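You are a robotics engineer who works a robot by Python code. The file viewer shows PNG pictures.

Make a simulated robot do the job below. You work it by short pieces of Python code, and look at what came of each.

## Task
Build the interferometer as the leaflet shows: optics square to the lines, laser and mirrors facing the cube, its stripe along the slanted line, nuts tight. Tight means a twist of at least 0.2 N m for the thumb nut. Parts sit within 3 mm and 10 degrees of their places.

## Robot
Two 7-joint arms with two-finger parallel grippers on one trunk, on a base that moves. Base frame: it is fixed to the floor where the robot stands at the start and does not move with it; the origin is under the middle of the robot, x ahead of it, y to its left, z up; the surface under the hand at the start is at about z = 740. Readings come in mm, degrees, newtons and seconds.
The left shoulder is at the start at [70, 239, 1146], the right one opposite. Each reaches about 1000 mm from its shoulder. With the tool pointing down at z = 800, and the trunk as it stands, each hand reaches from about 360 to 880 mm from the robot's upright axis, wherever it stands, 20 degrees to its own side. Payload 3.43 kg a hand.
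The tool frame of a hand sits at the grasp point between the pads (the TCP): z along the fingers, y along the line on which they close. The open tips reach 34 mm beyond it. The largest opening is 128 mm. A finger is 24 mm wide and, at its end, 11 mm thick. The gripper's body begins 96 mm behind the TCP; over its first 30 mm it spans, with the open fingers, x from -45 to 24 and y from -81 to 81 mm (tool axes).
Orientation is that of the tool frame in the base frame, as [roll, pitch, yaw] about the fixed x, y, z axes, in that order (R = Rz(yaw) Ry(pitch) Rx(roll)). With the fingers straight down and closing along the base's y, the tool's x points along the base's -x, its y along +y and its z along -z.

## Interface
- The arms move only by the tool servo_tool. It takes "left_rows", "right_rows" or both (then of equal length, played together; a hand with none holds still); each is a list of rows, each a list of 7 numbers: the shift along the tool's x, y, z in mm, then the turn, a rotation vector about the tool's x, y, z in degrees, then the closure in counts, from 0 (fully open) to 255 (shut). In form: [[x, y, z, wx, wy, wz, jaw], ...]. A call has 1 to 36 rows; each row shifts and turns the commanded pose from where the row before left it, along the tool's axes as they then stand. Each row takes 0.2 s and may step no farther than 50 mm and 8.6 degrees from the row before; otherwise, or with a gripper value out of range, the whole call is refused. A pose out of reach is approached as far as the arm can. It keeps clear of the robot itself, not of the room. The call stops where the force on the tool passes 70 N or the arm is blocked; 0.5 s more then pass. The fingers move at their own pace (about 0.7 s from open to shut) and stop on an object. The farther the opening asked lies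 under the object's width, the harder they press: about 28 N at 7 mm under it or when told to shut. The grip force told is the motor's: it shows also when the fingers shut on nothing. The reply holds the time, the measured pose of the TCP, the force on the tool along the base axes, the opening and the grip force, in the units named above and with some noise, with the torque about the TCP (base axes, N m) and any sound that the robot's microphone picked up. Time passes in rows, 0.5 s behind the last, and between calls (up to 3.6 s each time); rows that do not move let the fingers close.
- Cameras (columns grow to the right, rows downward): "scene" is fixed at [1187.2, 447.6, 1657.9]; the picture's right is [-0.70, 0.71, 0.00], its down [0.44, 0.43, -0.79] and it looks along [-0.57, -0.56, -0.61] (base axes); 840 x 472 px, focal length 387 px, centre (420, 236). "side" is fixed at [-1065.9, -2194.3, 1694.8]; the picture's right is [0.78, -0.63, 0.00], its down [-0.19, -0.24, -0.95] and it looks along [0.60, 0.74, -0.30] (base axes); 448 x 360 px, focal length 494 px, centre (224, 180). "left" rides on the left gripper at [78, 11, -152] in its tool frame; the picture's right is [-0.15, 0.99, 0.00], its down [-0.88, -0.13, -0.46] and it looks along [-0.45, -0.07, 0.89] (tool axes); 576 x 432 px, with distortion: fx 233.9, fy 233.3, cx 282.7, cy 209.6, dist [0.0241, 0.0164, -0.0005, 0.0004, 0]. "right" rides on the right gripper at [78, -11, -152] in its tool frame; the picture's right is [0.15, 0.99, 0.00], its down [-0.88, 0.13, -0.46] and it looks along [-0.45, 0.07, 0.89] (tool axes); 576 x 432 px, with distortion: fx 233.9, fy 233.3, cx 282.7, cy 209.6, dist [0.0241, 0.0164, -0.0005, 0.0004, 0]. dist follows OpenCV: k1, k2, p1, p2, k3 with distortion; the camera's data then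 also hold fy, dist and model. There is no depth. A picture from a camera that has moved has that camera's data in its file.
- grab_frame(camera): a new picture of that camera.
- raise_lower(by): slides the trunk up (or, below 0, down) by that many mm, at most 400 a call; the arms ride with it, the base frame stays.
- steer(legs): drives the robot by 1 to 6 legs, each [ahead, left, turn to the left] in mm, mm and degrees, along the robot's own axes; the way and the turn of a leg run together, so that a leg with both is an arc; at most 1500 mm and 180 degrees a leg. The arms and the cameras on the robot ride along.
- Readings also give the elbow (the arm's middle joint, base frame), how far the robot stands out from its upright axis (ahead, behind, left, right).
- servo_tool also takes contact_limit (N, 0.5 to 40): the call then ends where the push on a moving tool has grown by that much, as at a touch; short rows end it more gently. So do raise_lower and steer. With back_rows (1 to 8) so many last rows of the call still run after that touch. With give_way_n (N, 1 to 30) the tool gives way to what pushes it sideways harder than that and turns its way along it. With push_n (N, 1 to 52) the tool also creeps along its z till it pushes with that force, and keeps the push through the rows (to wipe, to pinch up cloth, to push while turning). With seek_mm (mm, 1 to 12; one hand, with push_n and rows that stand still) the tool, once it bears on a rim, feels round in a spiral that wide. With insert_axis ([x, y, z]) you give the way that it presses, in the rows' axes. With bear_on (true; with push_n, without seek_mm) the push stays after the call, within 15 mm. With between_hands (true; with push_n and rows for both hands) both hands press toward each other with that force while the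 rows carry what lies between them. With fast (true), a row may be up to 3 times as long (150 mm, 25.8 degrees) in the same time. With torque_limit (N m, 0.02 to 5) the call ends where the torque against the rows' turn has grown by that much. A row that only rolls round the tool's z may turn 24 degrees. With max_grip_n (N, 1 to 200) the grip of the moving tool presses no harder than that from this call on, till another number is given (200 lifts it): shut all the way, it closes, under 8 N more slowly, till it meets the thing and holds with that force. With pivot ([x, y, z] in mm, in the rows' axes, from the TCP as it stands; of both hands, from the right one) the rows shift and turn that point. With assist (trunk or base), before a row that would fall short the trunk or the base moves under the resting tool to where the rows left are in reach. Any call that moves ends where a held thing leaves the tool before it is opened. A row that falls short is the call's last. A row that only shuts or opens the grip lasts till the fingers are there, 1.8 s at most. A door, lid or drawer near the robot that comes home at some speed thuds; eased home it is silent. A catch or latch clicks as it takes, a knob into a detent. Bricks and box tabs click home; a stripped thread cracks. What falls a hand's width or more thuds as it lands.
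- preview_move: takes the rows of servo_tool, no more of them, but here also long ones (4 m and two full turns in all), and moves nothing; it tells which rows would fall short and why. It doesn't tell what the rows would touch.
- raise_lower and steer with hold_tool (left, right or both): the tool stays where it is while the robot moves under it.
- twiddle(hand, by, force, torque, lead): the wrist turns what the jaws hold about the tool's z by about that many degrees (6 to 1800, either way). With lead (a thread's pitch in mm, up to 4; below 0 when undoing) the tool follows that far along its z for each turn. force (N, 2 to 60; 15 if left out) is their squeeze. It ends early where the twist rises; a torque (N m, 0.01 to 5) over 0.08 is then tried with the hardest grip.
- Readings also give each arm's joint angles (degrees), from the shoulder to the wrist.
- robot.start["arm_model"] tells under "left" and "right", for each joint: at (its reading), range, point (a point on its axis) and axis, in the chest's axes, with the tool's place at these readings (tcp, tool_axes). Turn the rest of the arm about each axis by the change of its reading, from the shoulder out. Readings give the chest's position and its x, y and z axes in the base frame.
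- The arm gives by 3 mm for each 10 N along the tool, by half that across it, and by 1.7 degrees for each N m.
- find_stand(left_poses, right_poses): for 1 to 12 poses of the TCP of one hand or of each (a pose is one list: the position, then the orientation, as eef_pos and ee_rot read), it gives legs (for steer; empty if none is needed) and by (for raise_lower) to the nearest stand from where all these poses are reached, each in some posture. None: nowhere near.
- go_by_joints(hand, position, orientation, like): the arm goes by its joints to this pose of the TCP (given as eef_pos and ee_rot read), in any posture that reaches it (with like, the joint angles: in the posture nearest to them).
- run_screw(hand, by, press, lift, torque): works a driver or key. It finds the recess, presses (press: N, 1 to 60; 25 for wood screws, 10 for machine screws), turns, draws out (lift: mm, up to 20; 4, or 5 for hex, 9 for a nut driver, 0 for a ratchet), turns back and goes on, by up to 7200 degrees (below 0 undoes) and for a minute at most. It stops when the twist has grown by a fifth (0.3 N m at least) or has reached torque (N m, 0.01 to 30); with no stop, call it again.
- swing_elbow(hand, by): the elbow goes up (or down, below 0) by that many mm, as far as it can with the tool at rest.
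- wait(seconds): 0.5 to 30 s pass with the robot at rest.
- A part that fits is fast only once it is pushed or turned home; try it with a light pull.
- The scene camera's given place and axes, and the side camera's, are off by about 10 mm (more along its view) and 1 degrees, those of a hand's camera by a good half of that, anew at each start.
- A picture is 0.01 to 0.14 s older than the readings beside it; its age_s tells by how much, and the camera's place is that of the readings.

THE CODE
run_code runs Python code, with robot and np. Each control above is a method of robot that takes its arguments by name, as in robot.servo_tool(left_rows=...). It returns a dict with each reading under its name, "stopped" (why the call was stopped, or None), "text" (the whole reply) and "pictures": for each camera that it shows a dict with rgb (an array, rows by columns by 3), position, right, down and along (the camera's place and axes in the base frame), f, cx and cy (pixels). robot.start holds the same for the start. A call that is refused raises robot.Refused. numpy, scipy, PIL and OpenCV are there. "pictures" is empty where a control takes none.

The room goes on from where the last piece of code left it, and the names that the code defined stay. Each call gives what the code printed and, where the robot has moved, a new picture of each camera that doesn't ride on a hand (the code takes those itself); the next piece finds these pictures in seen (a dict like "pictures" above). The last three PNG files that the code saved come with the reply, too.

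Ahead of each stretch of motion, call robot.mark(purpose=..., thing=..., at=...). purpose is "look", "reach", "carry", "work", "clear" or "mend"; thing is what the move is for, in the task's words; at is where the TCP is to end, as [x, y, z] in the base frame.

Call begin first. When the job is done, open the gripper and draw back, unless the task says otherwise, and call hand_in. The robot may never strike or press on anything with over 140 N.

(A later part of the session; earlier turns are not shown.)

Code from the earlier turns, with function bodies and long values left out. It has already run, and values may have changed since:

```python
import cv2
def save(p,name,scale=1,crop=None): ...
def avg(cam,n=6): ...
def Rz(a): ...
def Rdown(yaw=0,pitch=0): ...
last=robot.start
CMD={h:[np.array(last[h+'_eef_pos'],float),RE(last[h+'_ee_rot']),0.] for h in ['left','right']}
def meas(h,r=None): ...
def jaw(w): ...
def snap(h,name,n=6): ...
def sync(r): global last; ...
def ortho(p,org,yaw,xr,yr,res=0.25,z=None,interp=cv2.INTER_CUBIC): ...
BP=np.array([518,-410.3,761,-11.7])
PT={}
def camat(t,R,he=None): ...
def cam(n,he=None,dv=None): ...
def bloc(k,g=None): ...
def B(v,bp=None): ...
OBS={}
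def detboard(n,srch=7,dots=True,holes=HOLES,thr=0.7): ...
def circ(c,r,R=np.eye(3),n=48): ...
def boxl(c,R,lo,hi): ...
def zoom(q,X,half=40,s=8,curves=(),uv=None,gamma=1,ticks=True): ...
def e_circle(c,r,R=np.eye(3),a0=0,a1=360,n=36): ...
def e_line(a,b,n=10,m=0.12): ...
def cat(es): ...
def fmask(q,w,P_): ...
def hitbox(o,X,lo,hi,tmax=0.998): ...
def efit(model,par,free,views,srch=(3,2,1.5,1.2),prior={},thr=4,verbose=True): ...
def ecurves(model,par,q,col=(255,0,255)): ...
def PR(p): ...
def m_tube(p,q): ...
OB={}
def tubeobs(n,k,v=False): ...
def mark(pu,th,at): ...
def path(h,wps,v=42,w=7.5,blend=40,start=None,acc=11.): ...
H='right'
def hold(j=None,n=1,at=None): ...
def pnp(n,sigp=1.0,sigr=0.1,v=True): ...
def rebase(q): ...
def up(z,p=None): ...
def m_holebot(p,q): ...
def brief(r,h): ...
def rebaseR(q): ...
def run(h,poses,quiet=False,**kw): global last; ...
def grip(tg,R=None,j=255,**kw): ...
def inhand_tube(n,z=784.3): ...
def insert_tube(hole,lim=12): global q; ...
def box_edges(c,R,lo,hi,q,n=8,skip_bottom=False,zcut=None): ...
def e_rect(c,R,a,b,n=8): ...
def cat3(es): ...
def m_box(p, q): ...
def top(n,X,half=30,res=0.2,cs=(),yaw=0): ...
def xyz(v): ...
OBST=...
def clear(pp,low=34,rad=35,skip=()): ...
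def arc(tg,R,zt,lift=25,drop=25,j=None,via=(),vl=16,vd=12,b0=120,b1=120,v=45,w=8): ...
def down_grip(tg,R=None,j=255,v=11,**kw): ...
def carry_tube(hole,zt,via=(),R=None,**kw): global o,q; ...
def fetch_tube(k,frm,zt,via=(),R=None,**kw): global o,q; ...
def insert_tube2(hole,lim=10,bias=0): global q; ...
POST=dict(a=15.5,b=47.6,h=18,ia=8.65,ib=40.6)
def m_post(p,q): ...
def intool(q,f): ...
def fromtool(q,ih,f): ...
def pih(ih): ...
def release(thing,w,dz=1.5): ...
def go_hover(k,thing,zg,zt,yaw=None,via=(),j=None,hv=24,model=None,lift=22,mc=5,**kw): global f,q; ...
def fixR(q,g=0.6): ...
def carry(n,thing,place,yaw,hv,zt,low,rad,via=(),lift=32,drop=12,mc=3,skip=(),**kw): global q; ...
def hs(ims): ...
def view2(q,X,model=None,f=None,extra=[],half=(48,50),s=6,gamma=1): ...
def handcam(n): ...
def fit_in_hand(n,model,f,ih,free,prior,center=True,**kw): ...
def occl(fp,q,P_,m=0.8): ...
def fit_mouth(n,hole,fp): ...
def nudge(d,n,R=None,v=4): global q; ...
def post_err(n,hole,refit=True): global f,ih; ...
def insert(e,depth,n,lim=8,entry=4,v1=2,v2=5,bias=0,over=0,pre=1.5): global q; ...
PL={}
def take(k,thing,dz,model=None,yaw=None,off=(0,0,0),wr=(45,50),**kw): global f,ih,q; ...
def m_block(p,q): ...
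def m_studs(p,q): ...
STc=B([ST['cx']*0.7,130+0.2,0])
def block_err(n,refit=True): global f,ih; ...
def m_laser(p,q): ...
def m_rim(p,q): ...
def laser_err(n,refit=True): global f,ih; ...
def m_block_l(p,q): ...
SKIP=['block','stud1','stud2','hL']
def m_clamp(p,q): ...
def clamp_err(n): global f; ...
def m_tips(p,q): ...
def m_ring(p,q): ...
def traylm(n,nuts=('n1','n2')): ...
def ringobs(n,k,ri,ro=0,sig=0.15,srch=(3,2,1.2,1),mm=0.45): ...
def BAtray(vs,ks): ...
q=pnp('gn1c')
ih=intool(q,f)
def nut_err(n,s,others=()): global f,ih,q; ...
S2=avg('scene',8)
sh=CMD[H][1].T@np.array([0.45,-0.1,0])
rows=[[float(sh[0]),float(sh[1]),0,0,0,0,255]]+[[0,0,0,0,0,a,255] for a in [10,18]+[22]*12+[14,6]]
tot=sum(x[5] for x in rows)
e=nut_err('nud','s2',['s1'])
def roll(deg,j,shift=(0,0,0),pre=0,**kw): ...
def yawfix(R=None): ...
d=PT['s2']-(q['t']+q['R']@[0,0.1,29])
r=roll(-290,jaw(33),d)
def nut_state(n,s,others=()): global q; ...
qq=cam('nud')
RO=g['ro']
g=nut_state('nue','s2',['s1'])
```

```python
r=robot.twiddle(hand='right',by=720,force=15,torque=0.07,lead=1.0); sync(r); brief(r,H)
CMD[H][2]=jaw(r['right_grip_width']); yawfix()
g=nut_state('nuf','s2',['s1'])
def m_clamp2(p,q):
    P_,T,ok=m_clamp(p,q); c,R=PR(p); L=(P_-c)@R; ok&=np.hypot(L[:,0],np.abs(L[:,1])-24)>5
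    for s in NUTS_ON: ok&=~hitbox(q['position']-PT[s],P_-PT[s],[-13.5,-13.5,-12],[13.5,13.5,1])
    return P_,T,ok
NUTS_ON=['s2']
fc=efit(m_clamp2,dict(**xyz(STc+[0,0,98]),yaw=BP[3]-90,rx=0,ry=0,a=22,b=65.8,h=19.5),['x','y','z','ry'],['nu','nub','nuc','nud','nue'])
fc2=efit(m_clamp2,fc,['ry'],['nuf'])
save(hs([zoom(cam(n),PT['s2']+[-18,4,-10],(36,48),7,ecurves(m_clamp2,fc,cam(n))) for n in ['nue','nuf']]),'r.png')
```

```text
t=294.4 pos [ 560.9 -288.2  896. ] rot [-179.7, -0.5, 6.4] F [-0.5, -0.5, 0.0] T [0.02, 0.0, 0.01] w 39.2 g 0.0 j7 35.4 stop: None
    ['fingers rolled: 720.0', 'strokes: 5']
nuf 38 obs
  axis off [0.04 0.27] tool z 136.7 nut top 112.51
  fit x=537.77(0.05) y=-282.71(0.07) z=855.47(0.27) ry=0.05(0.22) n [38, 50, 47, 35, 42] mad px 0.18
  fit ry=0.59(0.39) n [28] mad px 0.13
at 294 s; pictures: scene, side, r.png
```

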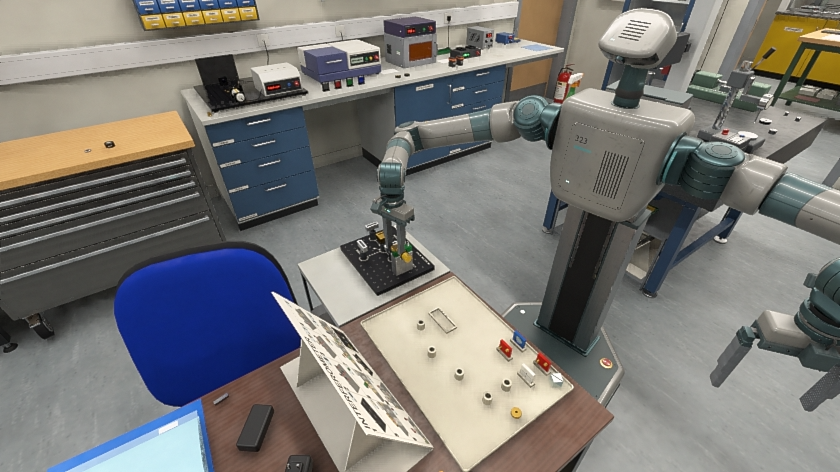

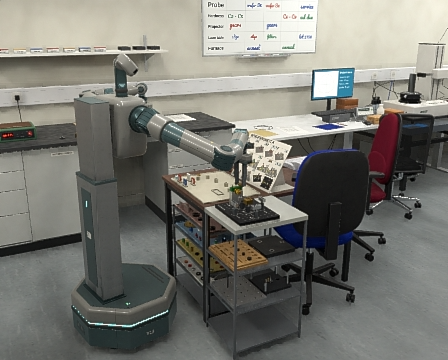

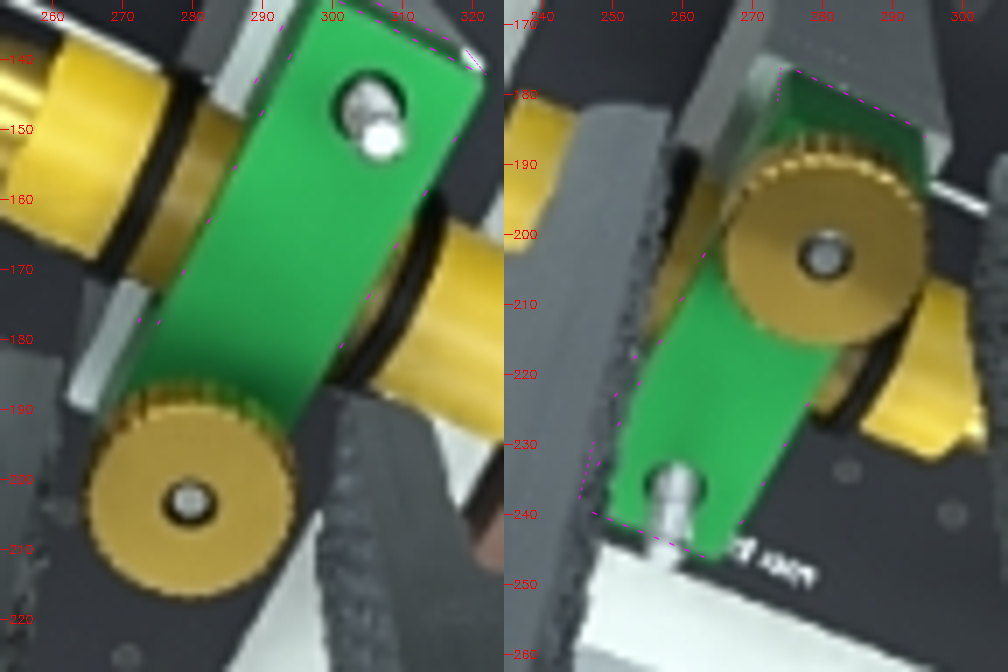

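```python
r=robot.twiddle(hand='right',by=900,force=15,torque=0.07,lead=1.0); sync(r); brief(r,H)
CMD[H][2]=jaw(r['right_grip_width']); yawfix()
g=nut_state('nug','s2',['s1'])
fc2=efit(m_clamp2,fc,['ry'],['nug'])
save(hs([zoom(cam(n),PT['s2']+[-18,4,-10],(46,48),6,ecurves(m_clamp2,fc,cam(n))) for n in ['nuf','nug']]),'r.png')
```

```text
t=325.1 pos [ 560.4 -289.6  895.2] rot [-179.9, -0.8, 68.8] F [0.0, 0.4, 0.7] T [-0.01, 0.02, 0.01] w 39.5 g 0.1 j7 -27.4 stop: the twist at the wrist rose to the torque asked for
    ['fingers rolled: 528.0', 'strokes: 6', 'stopped: the twist at the wrist rose to the torque asked for']
nug 24 obs
  axis off [ 0.27 -0.97] tool z 135.46 nut top 111.34
  fit ry=-1.00(0.48) n [29] mad px 0.36
at 325 s; pictures: scene, side, r.png
```

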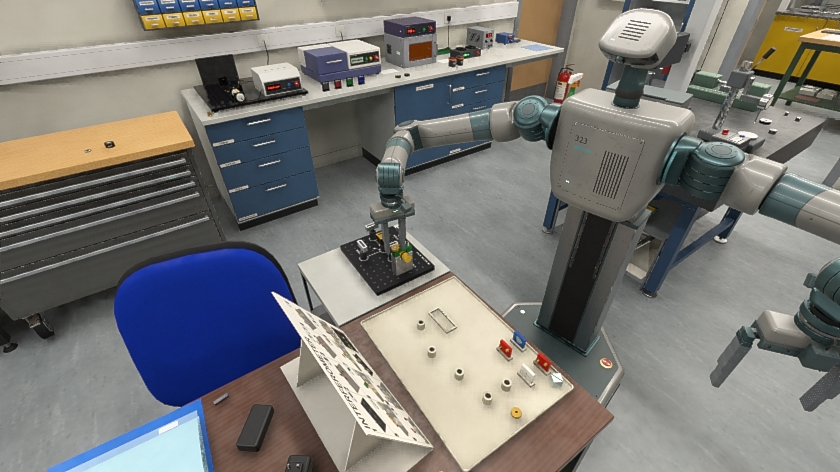

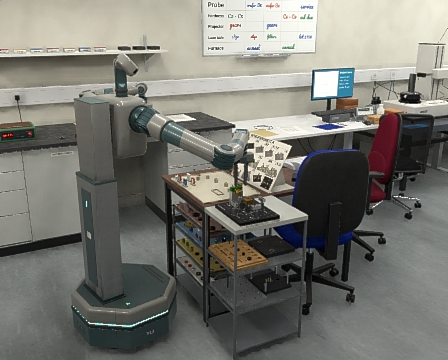

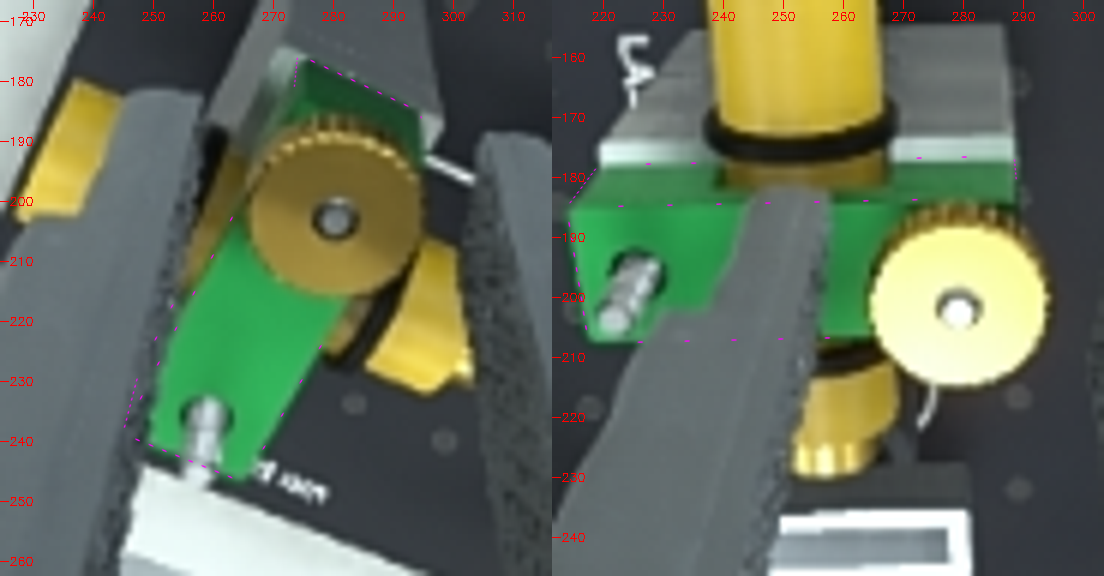

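```python
def yawof(R): return float(np.degrees(np.arctan2(-R[0,1],R[1,1])))
def center_on(s,z):
    rebaseR(q); return run(H,path(H,[(up(BP[2]+z,PT[s]),Rdown(yawof(q['R'])),None,4)]),quiet=True)
center_on('s2',135.3)
r=robot.twiddle(hand='right',by=180,force=28,torque=0.32,lead=1.0); sync(r); brief(r,H)
CMD[H][2]=jaw(r['right_grip_width']); yawfix()
g=nut_state('nuh','s2',['s1']); q=pnp('nuh')
```

```text
t=333.7 pos [ 561.1 -288.2  893.4] rot [-179.7, 0.3, 63.9] F [-0.3, -0.5, -0.1] T [0.03, 0.0, 0.01] w 38.5 g 0.1 j7 -22.1 stop: the twist at the wrist rose to the torque asked for
    ['fingers rolled: 30.0', 'strokes: 2', 'stopped: the twist at the wrist rose to the torque asked for']
nuh 25 obs
  axis off [ 0.04 -0.82] tool z 135.13 nut top 111.58
  pnp nuh 25 dv [ 0.97 -0.56 -0.13 -0.04 -0.02  0.01] med 0.11 tool [ 561.47 -288.55  893.93] cmd-tool [-0.05  0.63  0.21] rot err [-0.22  0.26  0.06]
at 334 s; pictures: scene, side
```

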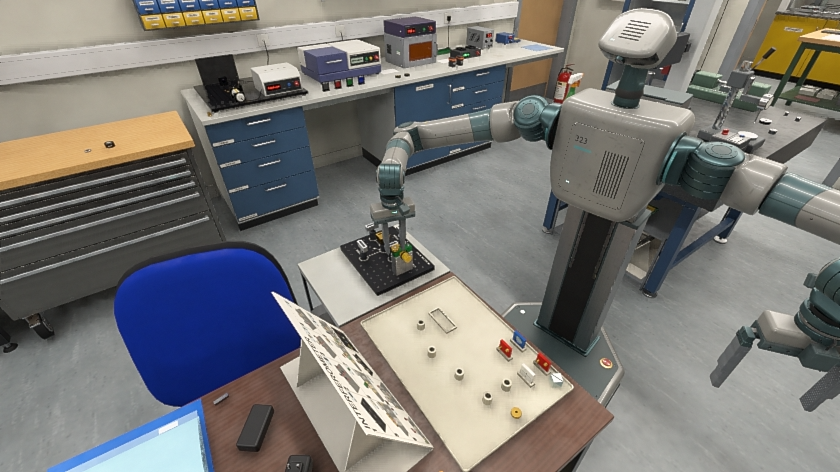

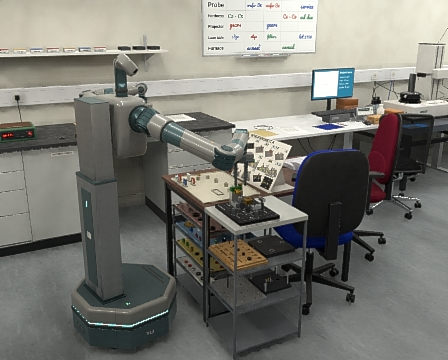

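```python
ims=[]
for n in ['gpostD','gpostDc','g5']:
    im=ortho(cam(n),up(746,PT['n2']),-11.8,(-60,60),(-60,60),0.25).copy()
    for y in range(-60,61,10): cv2.line(im,(int((60-y)*4),235),(int((60-y)*4),245),(255,0,0),1); cv2.putText(im,str(y),(int((60-y)*4)-8,230),0,0.35,(255,0,0),1)
    ims.append(im)
save(hs(ims),'r.png')
```

```text
at 334 s; pictures: r.png
```

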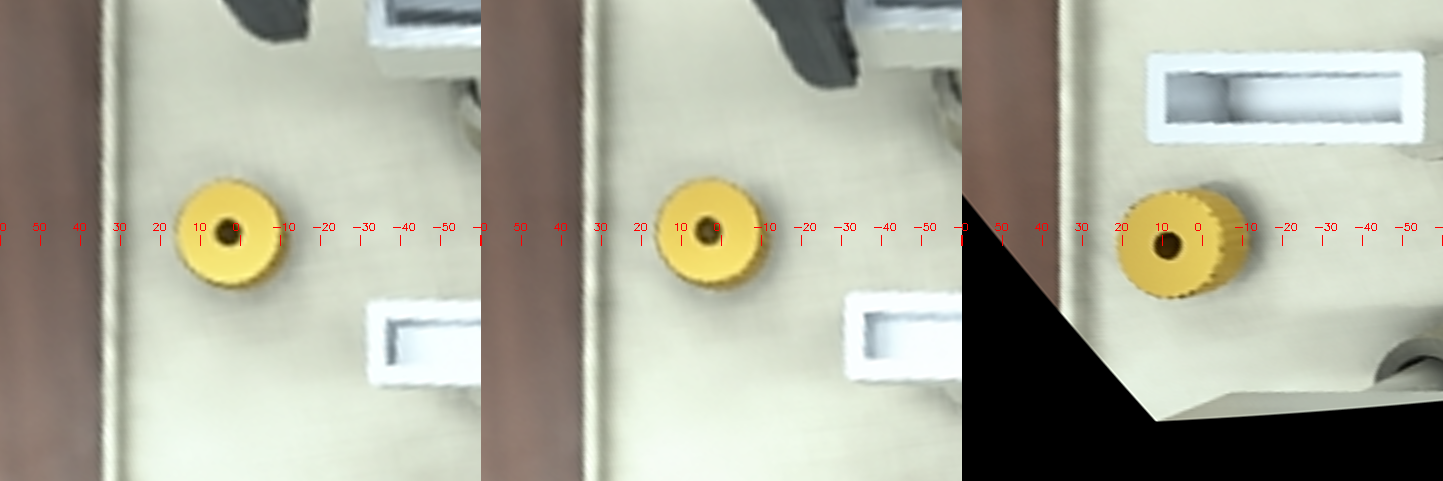

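```python
rebase(q); fixR(q,0.8)
OBST['stud2']=(PT['s2'],13,872)
tg=PT['n2']+[0,0,47]
pp=arc(tg,Rdown(-80),(930,890),lift=22,drop=10,j=jaw(40),b0=60,b1=120); assert clear(pp,34,35,SKIP)>5
mark('reach','thumb nut',PT['n2']+[0,0,25]); r=run(H,pp)
snap(H,'gn2'); traylm('gn2',nuts=('n2',)); q=pnp('gn2'); print(list(OBS['gn2']))
f=efit(m_ring,dict(**xyz(PT['n2']),ri=3.08),['x','y'],['gn2']); e=intool(q,f)[0]; print(e)
view2(q,PR(f)[0],m_ring,f,half=(40,37),s=8)
```

```text
20 rows; clearances [(49.4, 'screen'), (78.2, 'hC'), (86.6, 'mirA'), (89.0, 'hM1')]
t=339.0 pos [697.5 278.7 803.7] rot [179.9, -0.1, 99.9] F [0.0, 0.3, 0.3] T [-0.01, 0.02, -0.01] w 38.5 g 0.1 j7 -35.4 stop: None
  pnp gn2 2 dv [ 1.73  0.42 -1.07  0.02 -0.    0.02] med 0.05 tool [697.58 279.12 803.04] cmd-tool [-3.07 -0.55  0.05] rot err [ 0.15  0.04 -0.08]
['cD', 'n2']
  fit x=694.51(0.08) y=278.61(0.08) n [32] mad px 0.05
[-0.1  -3.1  46.95]
at 339 s; pictures: scene, side, r.png
```

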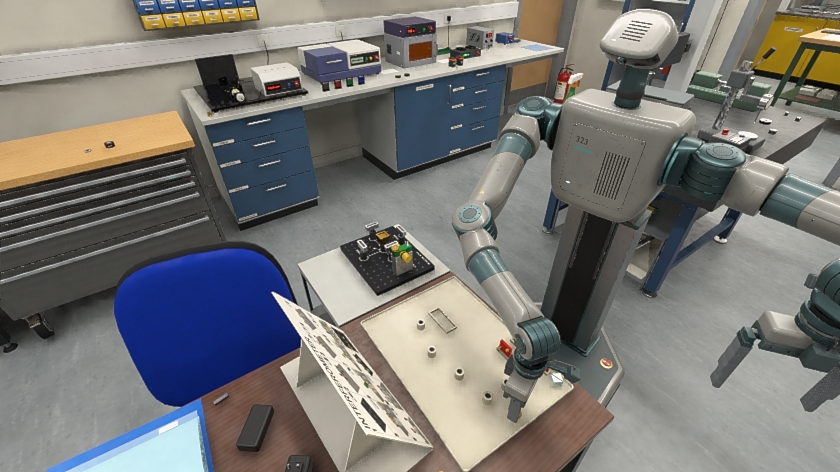

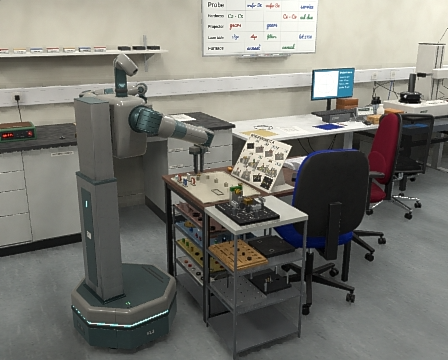

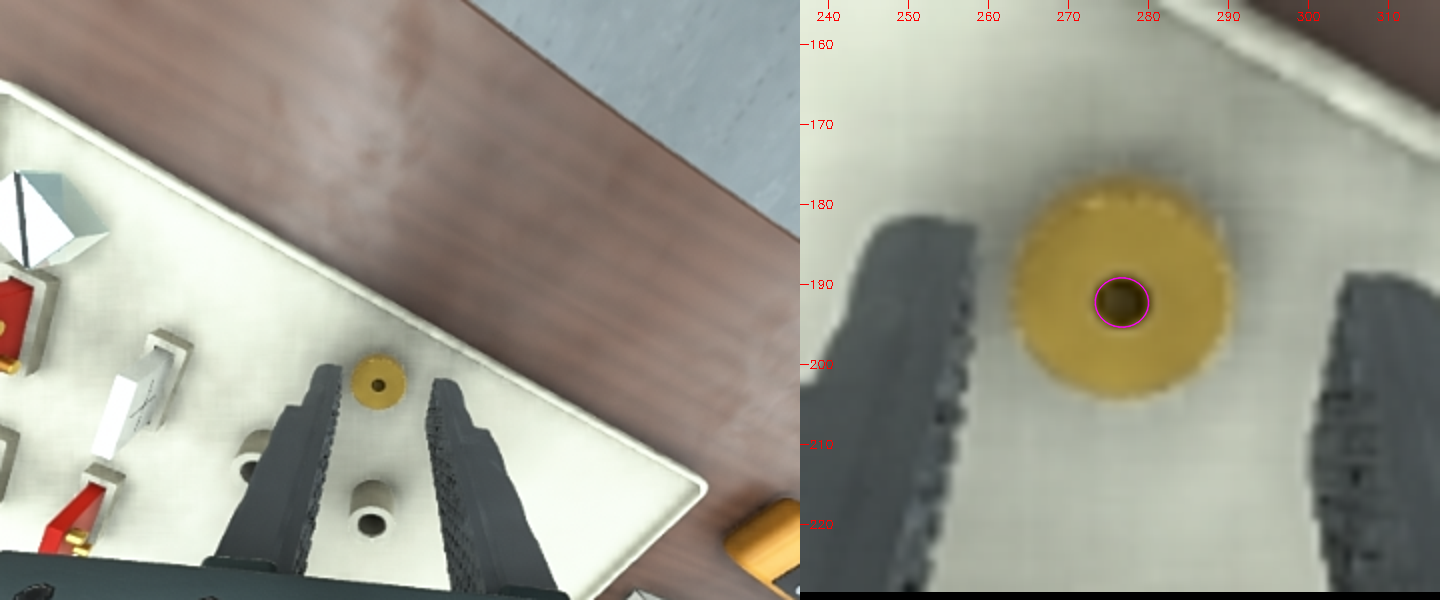

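```python
rebase(q); fixR(q)
tg=PT['n2']+[0.3,0.3,25.3]; r=down_grip(tg,Rdown(-80),v=8)
snap(H,'gn2c'); traylm('gn2c',nuts=()); q=pnp('gn2c'); print(list(OBS['gn2c']))
f=efit(m_ring,dict(**xyz(up(756.2,PT['n2'])),ri=3.08),['x','y'],['gn2c']); ih=intool(q,f); pih(ih)
assert 23<r['right_grip_width']<26
NH=13.6
carry('nv','thumb nut',PT['s1']+[0,0,NH],28,7,(900,950),ih[0][2]+NH,24,lift=20,drop=8,b0=120,b1=70)
e=nut_err('nv','s1',['s2'])
fixR(q,0.7); nudge(-e*0.9+[0,0,1.8]+[0,-0.5,0],'nvb',R=Rdown(28)); e=nut_err('nvb','s1',['s2']); print(last['right_joint angles'],list(OBS['nvb'])[-1])
view2(q,PT['s1'],extra=[circ(PT['s1'],2),circ(PT['s2'],2)],half=(40,42),s=7)
```

```text
t=340.7 pos [693.3 278.3 781.3] rot [180.0, 0.0, 99.9] F [-0.2, 0.4, -0.8] T [-0.03, 0.02, -0.04] w 24.8 g 27.7 j7 -36.0 stop: None
  pnp gn2c 1 dv [ 0.54  0.56 -0.35  0.01 -0.    0.01] med 0.01 tool [694.66 278.49 779.75] cmd-tool [0.14 0.38 1.64] rot err [-0.04  0.13 -0.07]
['cD']
  fit x=694.75(0.07) y=278.51(0.08) n [32] mad px 0.07
  in tool [ 0.02  0.14 23.55] rot [ 0.13 -0.08 80.07]
21 rows; clearances [(6.9, 'stud1'), (12.9, 'stud2'), (20.9, 'block'), (59.2, 'screen')]
t=346.2 pos [ 511.5 -275.4  917.2] rot [-179.9, -0.1, -152.2] F [0.5, 0.2, 0.4] T [-0.01, 0.03, 0.04] w 24.8 g 28.2 j7 -157.4 stop: None
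nv 37 obs
  pnp nv 37 dv [ 0.51 -1.51  0.38 -0.06  0.05 -0.05] med 0.11 tool [ 512.23 -276.17  917.04] cmd-tool [ 2.34 -1.8  -0.97] rot err [-0.29  0.01 -0.3 ]
  pnp nv 37 dv [ 0.41 -1.6   0.44 -0.03  0.02 -0.04] med 0.11 tool [ 512.13 -276.26  917.1 ] cmd-tool [ 2.44 -1.72 -1.03] rot err [-0.26 -0.02 -0.29]
  in tool [-0.19  0.17 23.55]
  foot-stud [-2.25  1.67  8.03] tilt [ 0.02 -0.26]
nvb 37 obs
  pnp nvb 37 dv [-0.76 -1.12 -0.14 -0.11  0.11  0.03] med 0.10 tool [ 514.99 -279.15  911.64] cmd-tool [-0.83  0.89  0.04] rot err [0.1  0.38 0.19]
  F [-0.1, -0.4, -0.5]
  pnp nvb 37 dv [-0.93 -1.25 -0.07 -0.07  0.05  0.03] med 0.10 tool [ 514.82 -279.27  911.71] cmd-tool [-0.66  1.01 -0.03] rot err [0.15 0.32 0.19]
  in tool [-0.2   0.17 23.55]
  foot-stud [ 0.22 -1.08  2.63] tilt [-0.32  0.15]
[69.1, 74.3, -78.7, 123.8, -99.3, 85.8, -159.0] (7, 4)
at 347 s; pictures: scene, side, r.png
```

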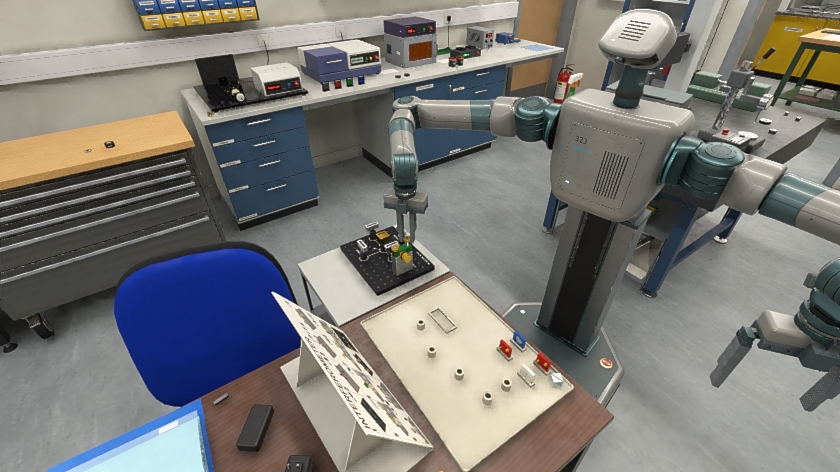

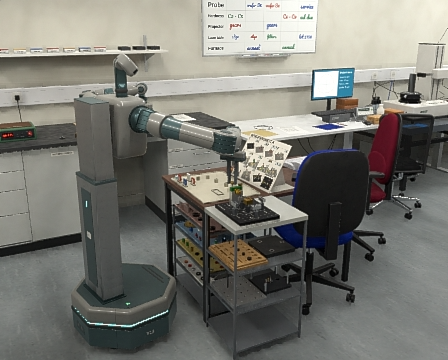

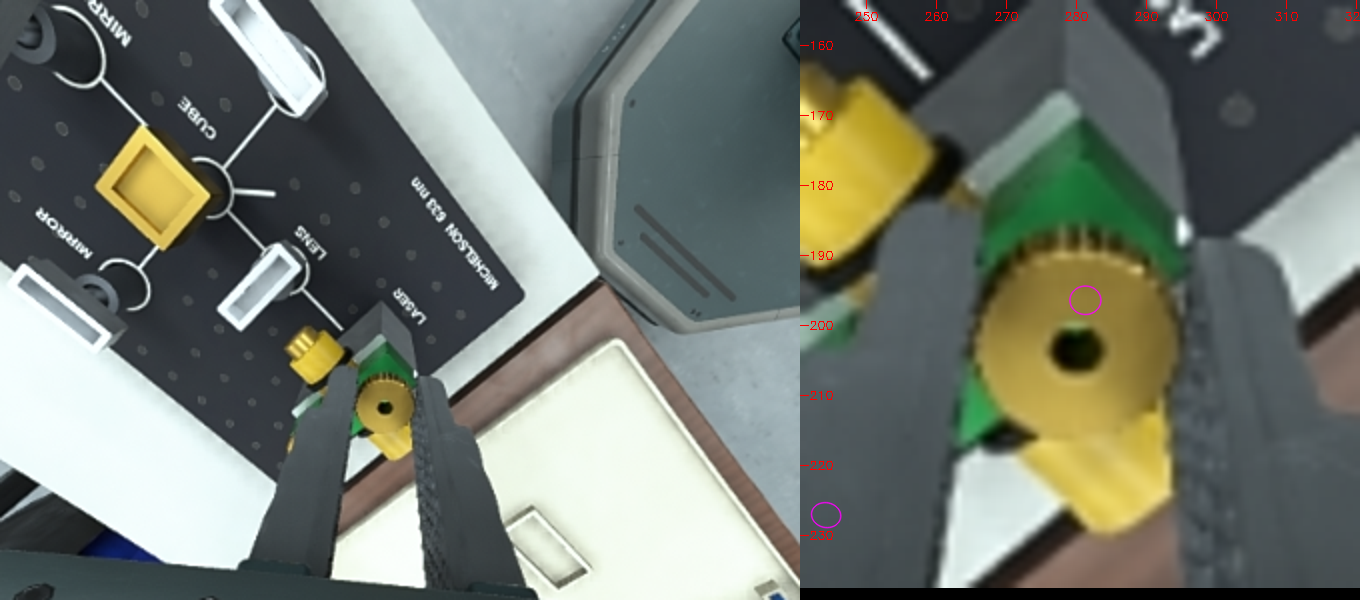

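```python
d,r=insert(e*[0.8,0.85,1],12.5,'nvc',lim=4.5,v1=1.2,v2=2.0,entry=3)
e=nut_err('nvc','s1',['s2'])
```

```text
t=349.5 pos [ 513.1 -278.2  898.3] rot [179.5, -0.3, -151.8] F [-0.1, -0.6, 1.6] T [0.08, 0.1, 0.02] w 24.9 g 28.0 j7 -158.9 stop: None
nvc 37 obs
  pnp nvc 37 dv [ 1.27 -1.09 -0.22 -0.1   0.06 -0.11] med 0.14 tool [ 514.42 -278.02  898.2 ] cmd-tool [ 0.22 -0.34 -1.63] rot err [0.16 0.51 0.21]
  now at [ -0.22   0.34 -10.87]
  pnp nvc 37 dv [ 1.16 -1.21 -0.11 -0.06  0.03 -0.1 ] med 0.15 tool [ 514.31 -278.14  898.31] cmd-tool [ 0.34 -0.21 -1.73] rot err [0.2  0.48 0.22]
  in tool [ 0.09  0.07 23.55]
  foot-stud [ -0.6   -0.14 -10.77] tilt [-0.48  0.2 ]
at 350 s; pictures: scene, side
```

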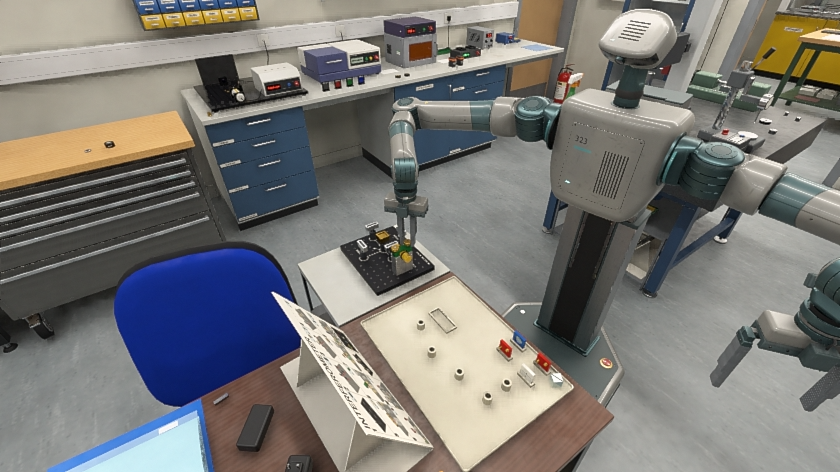

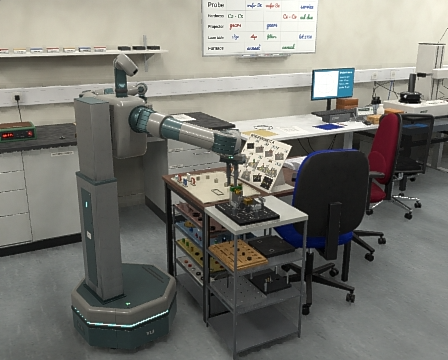

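```python
rebase(q); mark('work','thumb nut',q['t']-[0,0,4.5])
w_=CMD[H][1].T@np.array([-0.1,-0.3,0])
rows=[[0,0,0,float(w_[0]),float(w_[1]),5,255]]+[[0,0,0,0,0,a,255] for a in [14]+[22.5]*12+[16,7]]
r=robot.servo_tool(right_rows=rows,push_n=3,torque_limit=0.15); sync(r); brief(r,H)
assert not r['stopped']
CMD[H][1]=CMD[H][1]@Rz(sum(x[5] for x in rows))
snap(H,'nvd'); detboard('nvd',4,holes=[]); e=nut_err('nvd','s1',['s2'])
rebase(q); d=PT['s1']-(q['t']+q['R']@[0,0.1,29]); d[2]=1.2; d[:2]+=0.1*np.array(r['right_ft_force'][:2]); print(d)
assert np.abs(d).max()<2
run(H,hold(jaw(33)),quiet=True)
r=roll(-270,jaw(33),d)
g=nut_state('nve','s1',['s2'])
```

```text
t=354.2 pos [ 513.8 -277.8  897.4] rot [-179.7, -0.2, -104.1] F [2.4, -1.1, 2.2] T [-0.01, -0.03, 0.01] w 24.9 g 28.1 j7 152.6 stop: None
nvd 30 obs
  pnp nvd 30 dv [-0.1  -1.42 -0.94 -0.01  0.    0.01] med 0.10 tool [ 514.18 -277.98  897.09] cmd-tool [ 0.13 -0.16  1.22] rot err [-0.31 -0.26 -0.03]
  in tool [ 0.1   0.07 23.55]
  foot-stud [ -0.23  -0.41 -11.98] tilt [ 0.26 -0.31]
[0.51 0.15 1.2 ]
t=358.3 pos [ 513.  -276.4  897.4] rot [179.9, 0.3, 166.2] F [-0.1, -0.2, -0.3] T [0.0, -0.03, -0.04] w 33.7 g 0.0 j7 -116.9 stop: None
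nve 29 obs
  axis off [0.49 1.22] tool z 137.55 nut top 114.24
at 358 s; pictures: scene, side
```

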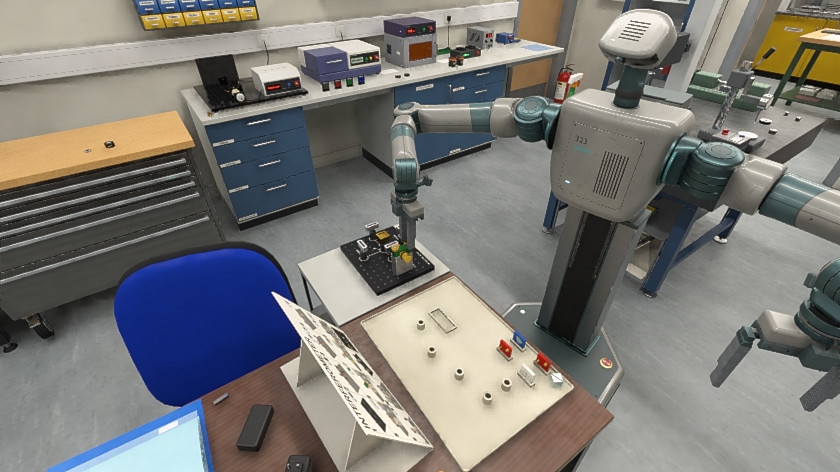

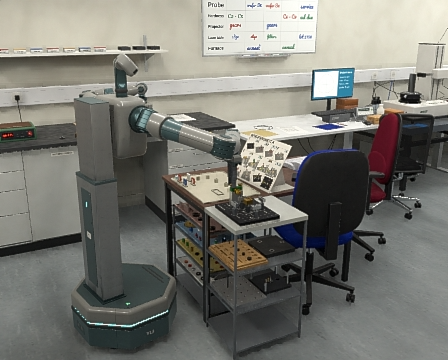

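```python
rebase(q); fixR(q,0.7); run(H,path(H,[(q['t']+[-0.5,-0.95,0.8],Rdown(yawof(CMD[H][1])),None,4)]),quiet=True)
r=robot.twiddle(hand='right',by=1500,force=15,torque=0.32,lead=1.0); sync(r); brief(r,H)
CMD[H][2]=jaw(r['right_grip_width']); yawfix()
g=nut_state('nvf','s1',['s2']); q=pnp('nvf')
view2(q,(PT['s1']+PT['s2'])/2-[0,0,8],half=(56,50),s=6)
```

```text
t=416.8 pos [ 513.9 -277.2  896.7] rot [-180.0, 0.6, 20.5] F [0.5, 0.3, 0.3] T [0.0, -0.01, 0.0] w 39.4 g 0.1 j7 26.0 stop: the twist at the wrist rose to the torque asked for
    ['fingers rolled: 1222.0', 'strokes: 10', 'stopped: the twist at the wrist rose to the torque asked for']
nvf 38 obs
  axis off [0.5  0.17] tool z 137.24 nut top 111.32
  pnp nvf 39 dv [ 1.57 -2.53 -0.16  0.05  0.04 -0.05] med 0.09 tool [ 515.25 -277.5   896.13] cmd-tool [-0.89 -0.19  1.06] rot err [-0.17  0.56 -0.1 ]
at 417 s; pictures: scene, side, r.png
```

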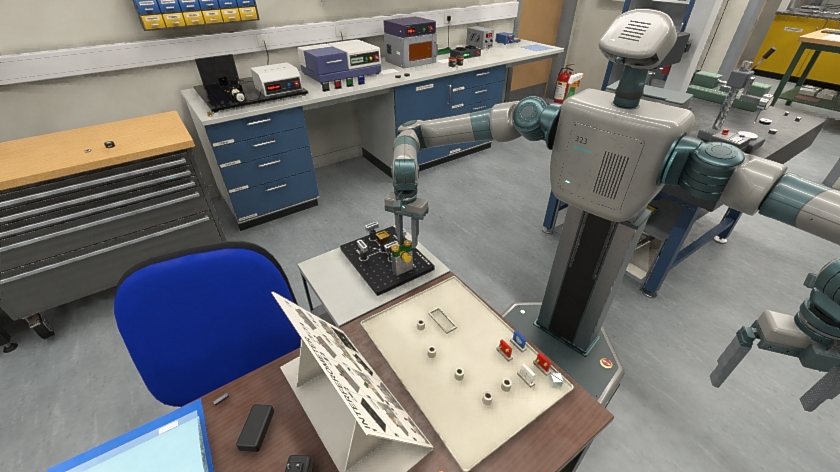

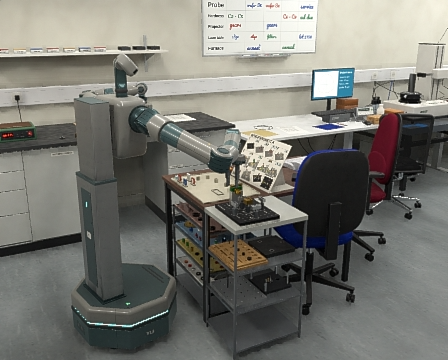

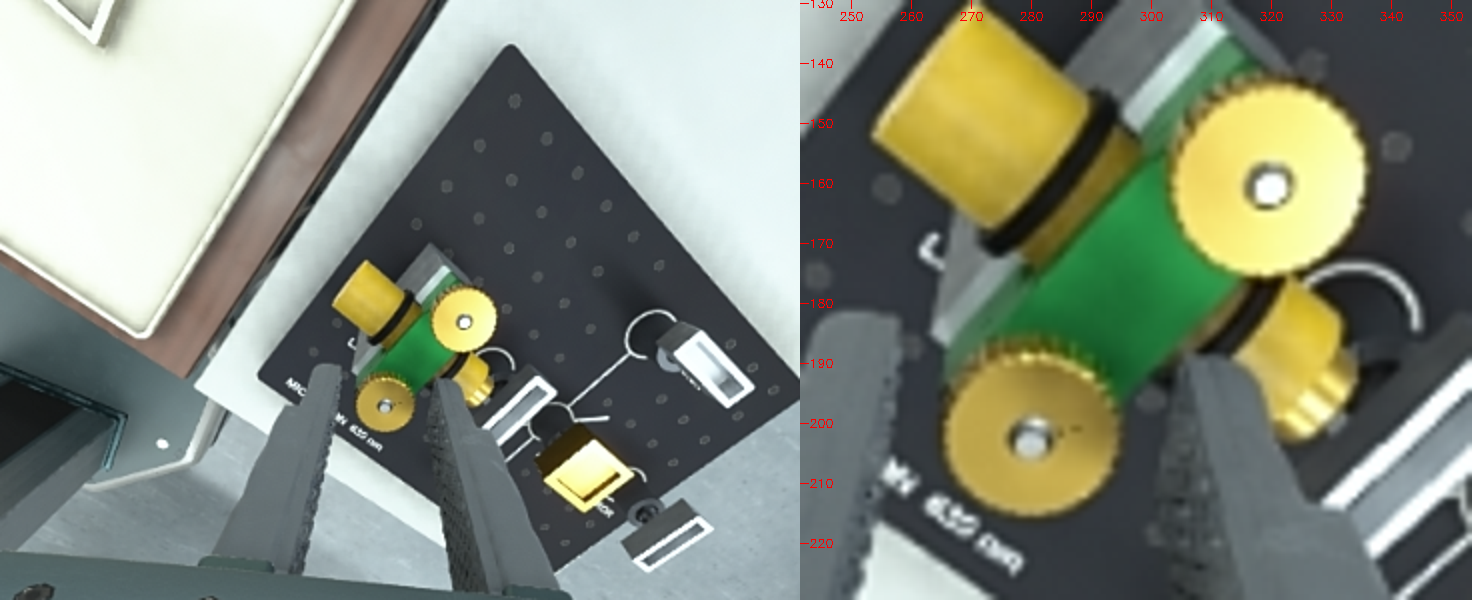

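```python
PV=dict(lens=['gt2','gt2c','g3','g3c','gt1','gn1'],mirA=['gt2','gt2c','gt1','gn1','gn1c','gclamp'],mirB=['g3','g3c','gt2','gt1','gpostC'],screen=['gt2','gt2c','gn2','gn2c','gpostC','gclamp'])
ims=[]
for k in PV:
    print(k); g=efit(m_box,dict(OB[k],a=8,b=40,h=34,z=787,yaw=-11.8),['x','y','z'],PV[k],srch=(4,3,2),verbose=False)
    OB[k]=efit(m_box,g,['x','y','z','yaw','a','b'],PV[k])
    ims.append(np.vstack([zoom(cam(n),PR(OB[k])[0]-[0,0,15],(40,40),4,ecurves(m_box,OB[k],cam(n))) for n in PV[k][:3:2]]))
def m_cube(p,q): return m_box(p,q)
OB['cube']=efit(m_box,dict(OB['cube'],z=768),['x','y','z','yaw','a','b','h'],['g3','g3c','gn2','gpostC'],srch=(4,3,2,1.5,1.2))
cc,Rc_=PR(OB['cube']); dg=[(np.linspace(cc,cc+Rc_@[12.5,12.5,0],5),(0,255,0)),(np.linspace(cc,cc+Rc_@[20,0,0],5),(255,0,0))]
ims.append(np.vstack([zoom(cam(n),cc-[0,0,10],(40,40),4,ecurves(m_box,OB['cube'],cam(n))+dg) for n in ['g3','g3c']]))
save(hs(ims),'r.png')
BV=['la','lac','nu','nub','nud','nue','nv','nvb','nvd','nve','nvf']; ims=[]
for k,yw in [('hL',-90),('hM1',0),('hM2',-90),('hS',0),('hC',0)]:
    d_=POST if k!='hC' else {x:OB['plat'][x] for x in ['a','b','h','ia','ib']}
    PL[k]=efit(m_box,dict(**xyz(B(bloc(k))+[0,0,69 if k=='hC' else 65]),yaw=BP[3]+yw,**d_),['x','y','z','yaw'],BV,verbose=False)
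    print(k,Rz(-BP[3])@(PR(PL[k])[0]-B(bloc(k))),round(PL[k]['yaw']-BP[3],2))
    n=dict(hL='nud',hM1='nub',hM2='nvf',hS='lac',hC='lac')[k]; ims.append(zoom(cam(n),PR(PL[k])[0],(40,40),4,ecurves(m_box,PL[k],cam(n))))
save(hs(ims),'l.png')
```

```text
lens
  fit x=516.72(0.03) y=169.95(0.04) z=786.46(0.06) yaw=-11.49(0.11) a=7.52(0.06) b=39.76(0.08) n [47, 44, 53, 23, 36, 56] mad px 0.20
mirA
  fit x=568.33(0.03) y=158.86(0.04) z=786.44(0.09) yaw=-11.66(0.12) a=7.76(0.06) b=40.16(0.07) n [42, 46, 54, 56, 54, 48] mad px 0.37
mirB
  fit x=535.21(0.04) y=256.00(0.04) z=787.31(0.11) yaw=-11.92(0.16) a=7.27(0.07) b=39.70(0.08) n [52, 30, 35, 0, 56] mad px 0.22
screen
  fit x=593.75(0.03) y=243.97(0.03) z=785.67(0.05) yaw=-12.05(0.11) a=7.95(0.06) b=40.13(0.05) n [54, 39, 51, 38, 56, 55] mad px 0.24
  fit x=550.53(0.04) y=304.67(0.04) z=767.86(0.14) yaw=47.79(0.16) a=24.04(0.08) b=24.58(0.06) h=26.25(0.25) n [72, 65, 66, 68] mad px 0.21
hL [-0.2  -0.56 64.79] -89.5
hM1 [ 0.34  1.11 64.95] 0.09
hM2 [ 0.54 -0.33 64.89] -90.06
hS [-0.43  0.1  64.98] 0.57
hC [ 0.71  0.52 69.24] 0.22
at 417 s; pictures: r.png, l.png
```

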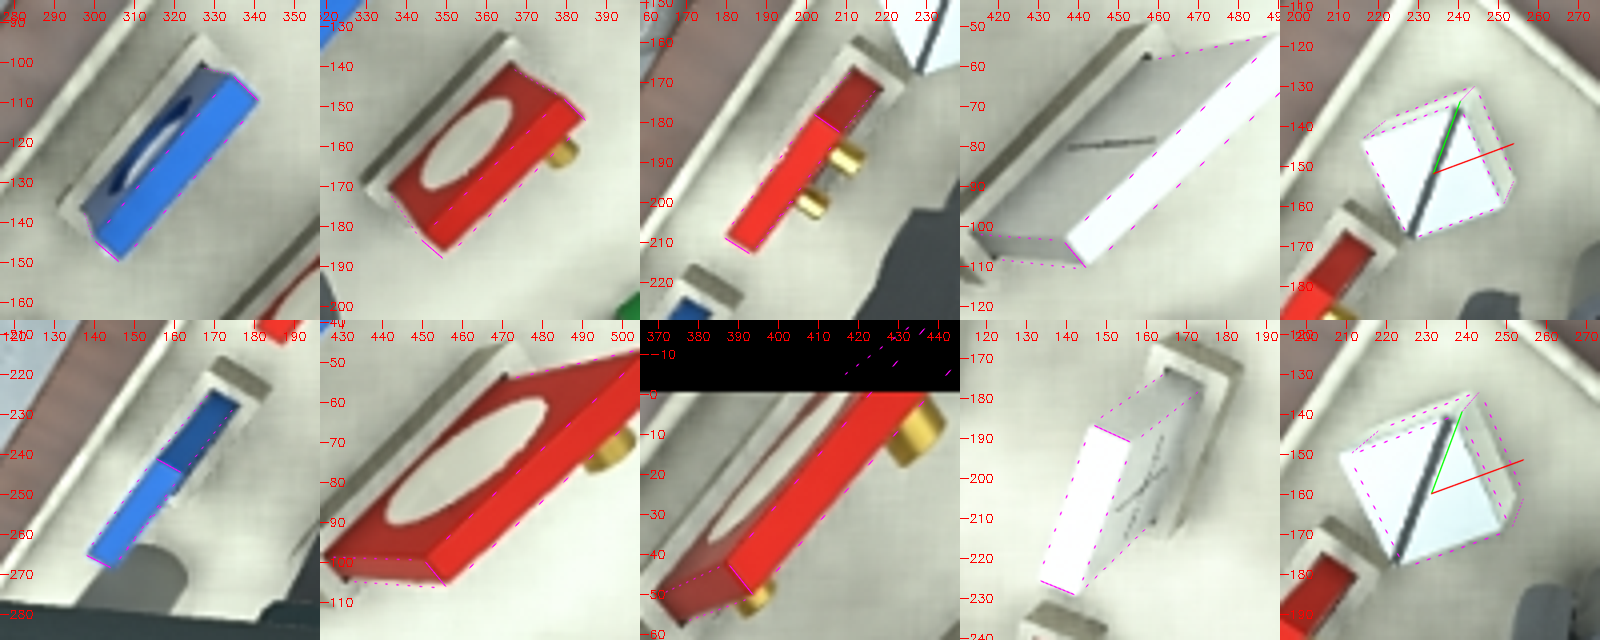

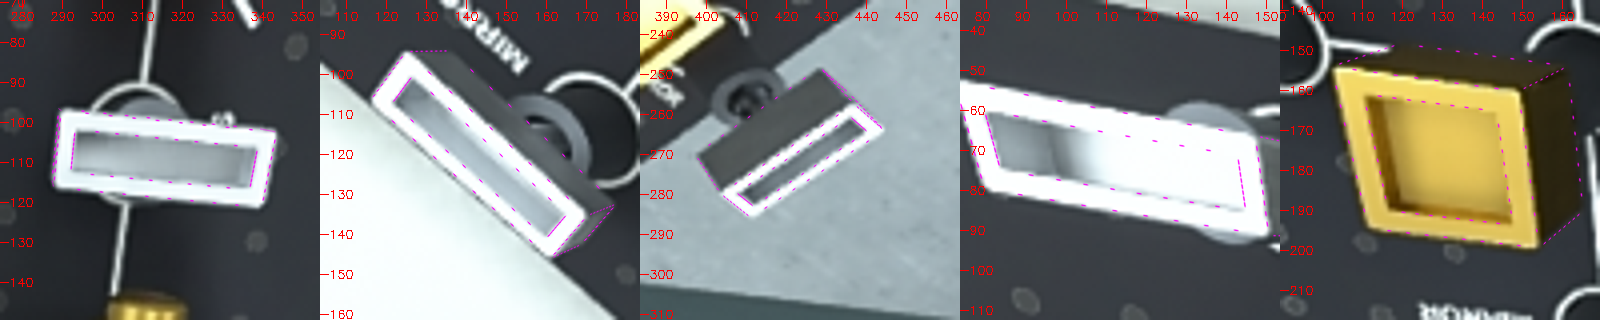

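```python
PLATE=dict(a=7.8,b=39.9,h=35,nobot=1)
for k in PV: OB[k].update(PLATE,z=786.7); OBST[k]=(PR(OB[k])[0],21,788)
q=pnp('nvf',v=False); rebase(q); fixR(q,0.8)
OB['lens']['yaw']-=180
go_hover('lens','lens',805,(930,900),hv=25,lift=20,b0=60,b1=120,j=jaw(56))
take('lens','lens',18,wr=(38.5,41))
f.update(h=44,nobot=0)
cs=PR(PL['hL'])[0]
carry('le','lens',cs+[0,0,34],PL['hL']['yaw'],10+8,(920,975),ih[0][2]+44,20,via=[[525,-210,975]],lift=20,drop=14,b0=120,b1=40,skip=['block'])
g,ih2=fit_in_hand('le',m_box,f,ih,['x','z','h','a'],dict(z=0.5)); pih(ih2)
view2(q,cs+[0,0,20],m_box,fromtool(q,ih2,dict(f,h=g['h'],a=g['a'])),ecurves(m_box,PL['hL'],q,(0,255,0)),half=(40,33),s=10,gamma=0.8)
```

```text
17 rows; clearances [(8.0, 'lens'), (8.0, 'mirA'), (23.4, 'mirB'), (41.6, 'screen')]
t=420.8 pos [514.1 172.1 831.4] rot [179.8, -0.2, -11.3] F [0.2, -0.5, 1.0] T [0.04, 0.02, 0.0] w 56.5 g 0.0 j7 108.4 stop: None
  fit x=516.21(0.20) y=172.18(0.06) z=786.93(0.42) yaw=-191.53(0.54) n [45] mad px 0.10
  in tool [ 1.73  1.74 44.4 ] rot [-0.12 -0.23 -0.17]
  cmd-tool [ 2.03 -4.4  -1.31] rot err [-0.16 -0.2   0.13]
t=422.8 pos [516.1 169.4 805.4] rot [-179.9, 0.2, -11.3] F [0.1, -0.3, -0.1] T [0.01, 0.0, 0.01] w 38.9 g 28.0 j7 106.5 stop: None
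  fit x=516.51(0.11) y=169.35(0.23) yaw=-191.11(0.54) n [18] mad px 0.13
  in tool [ 0.02 -0.59 17.42] rot [0.02 0.24 0.17]
  cmd-tool [-0.24  3.81  0.81]
21 rows; clearances [(6.6, 'hL'), (12.2, 'mirA'), (14.7, 'hC'), (38.7, 'stud2')]
t=428.1 pos [ 522.5 -358.   891. ] rot [-179.7, -0.2, 78.2] F [1.1, 0.2, -0.8] T [0.02, -0.04, 0.02] w 38.9 g 28.0 j7 -42.7 stop: None
le 31 obs
  pnp le 31 dv [ 0.99  0.16 -0.24 -0.    0.02 -0.04] med 0.12 tool [ 524.27 -357.44  891.27] cmd-tool [-0.97  5.38  1.77] rot err [ 0.23  0.27 -0.13]
  fit x=0.33(0.25) z=-17.34(0.48) h=43.33(0.45) a=7.61(0.15) n [26] mad px 0.06
  in tool [-0.33  0.1  17.34] rot [0.   0.24 0.  ]
at 428 s; pictures: scene, side, r.png
```

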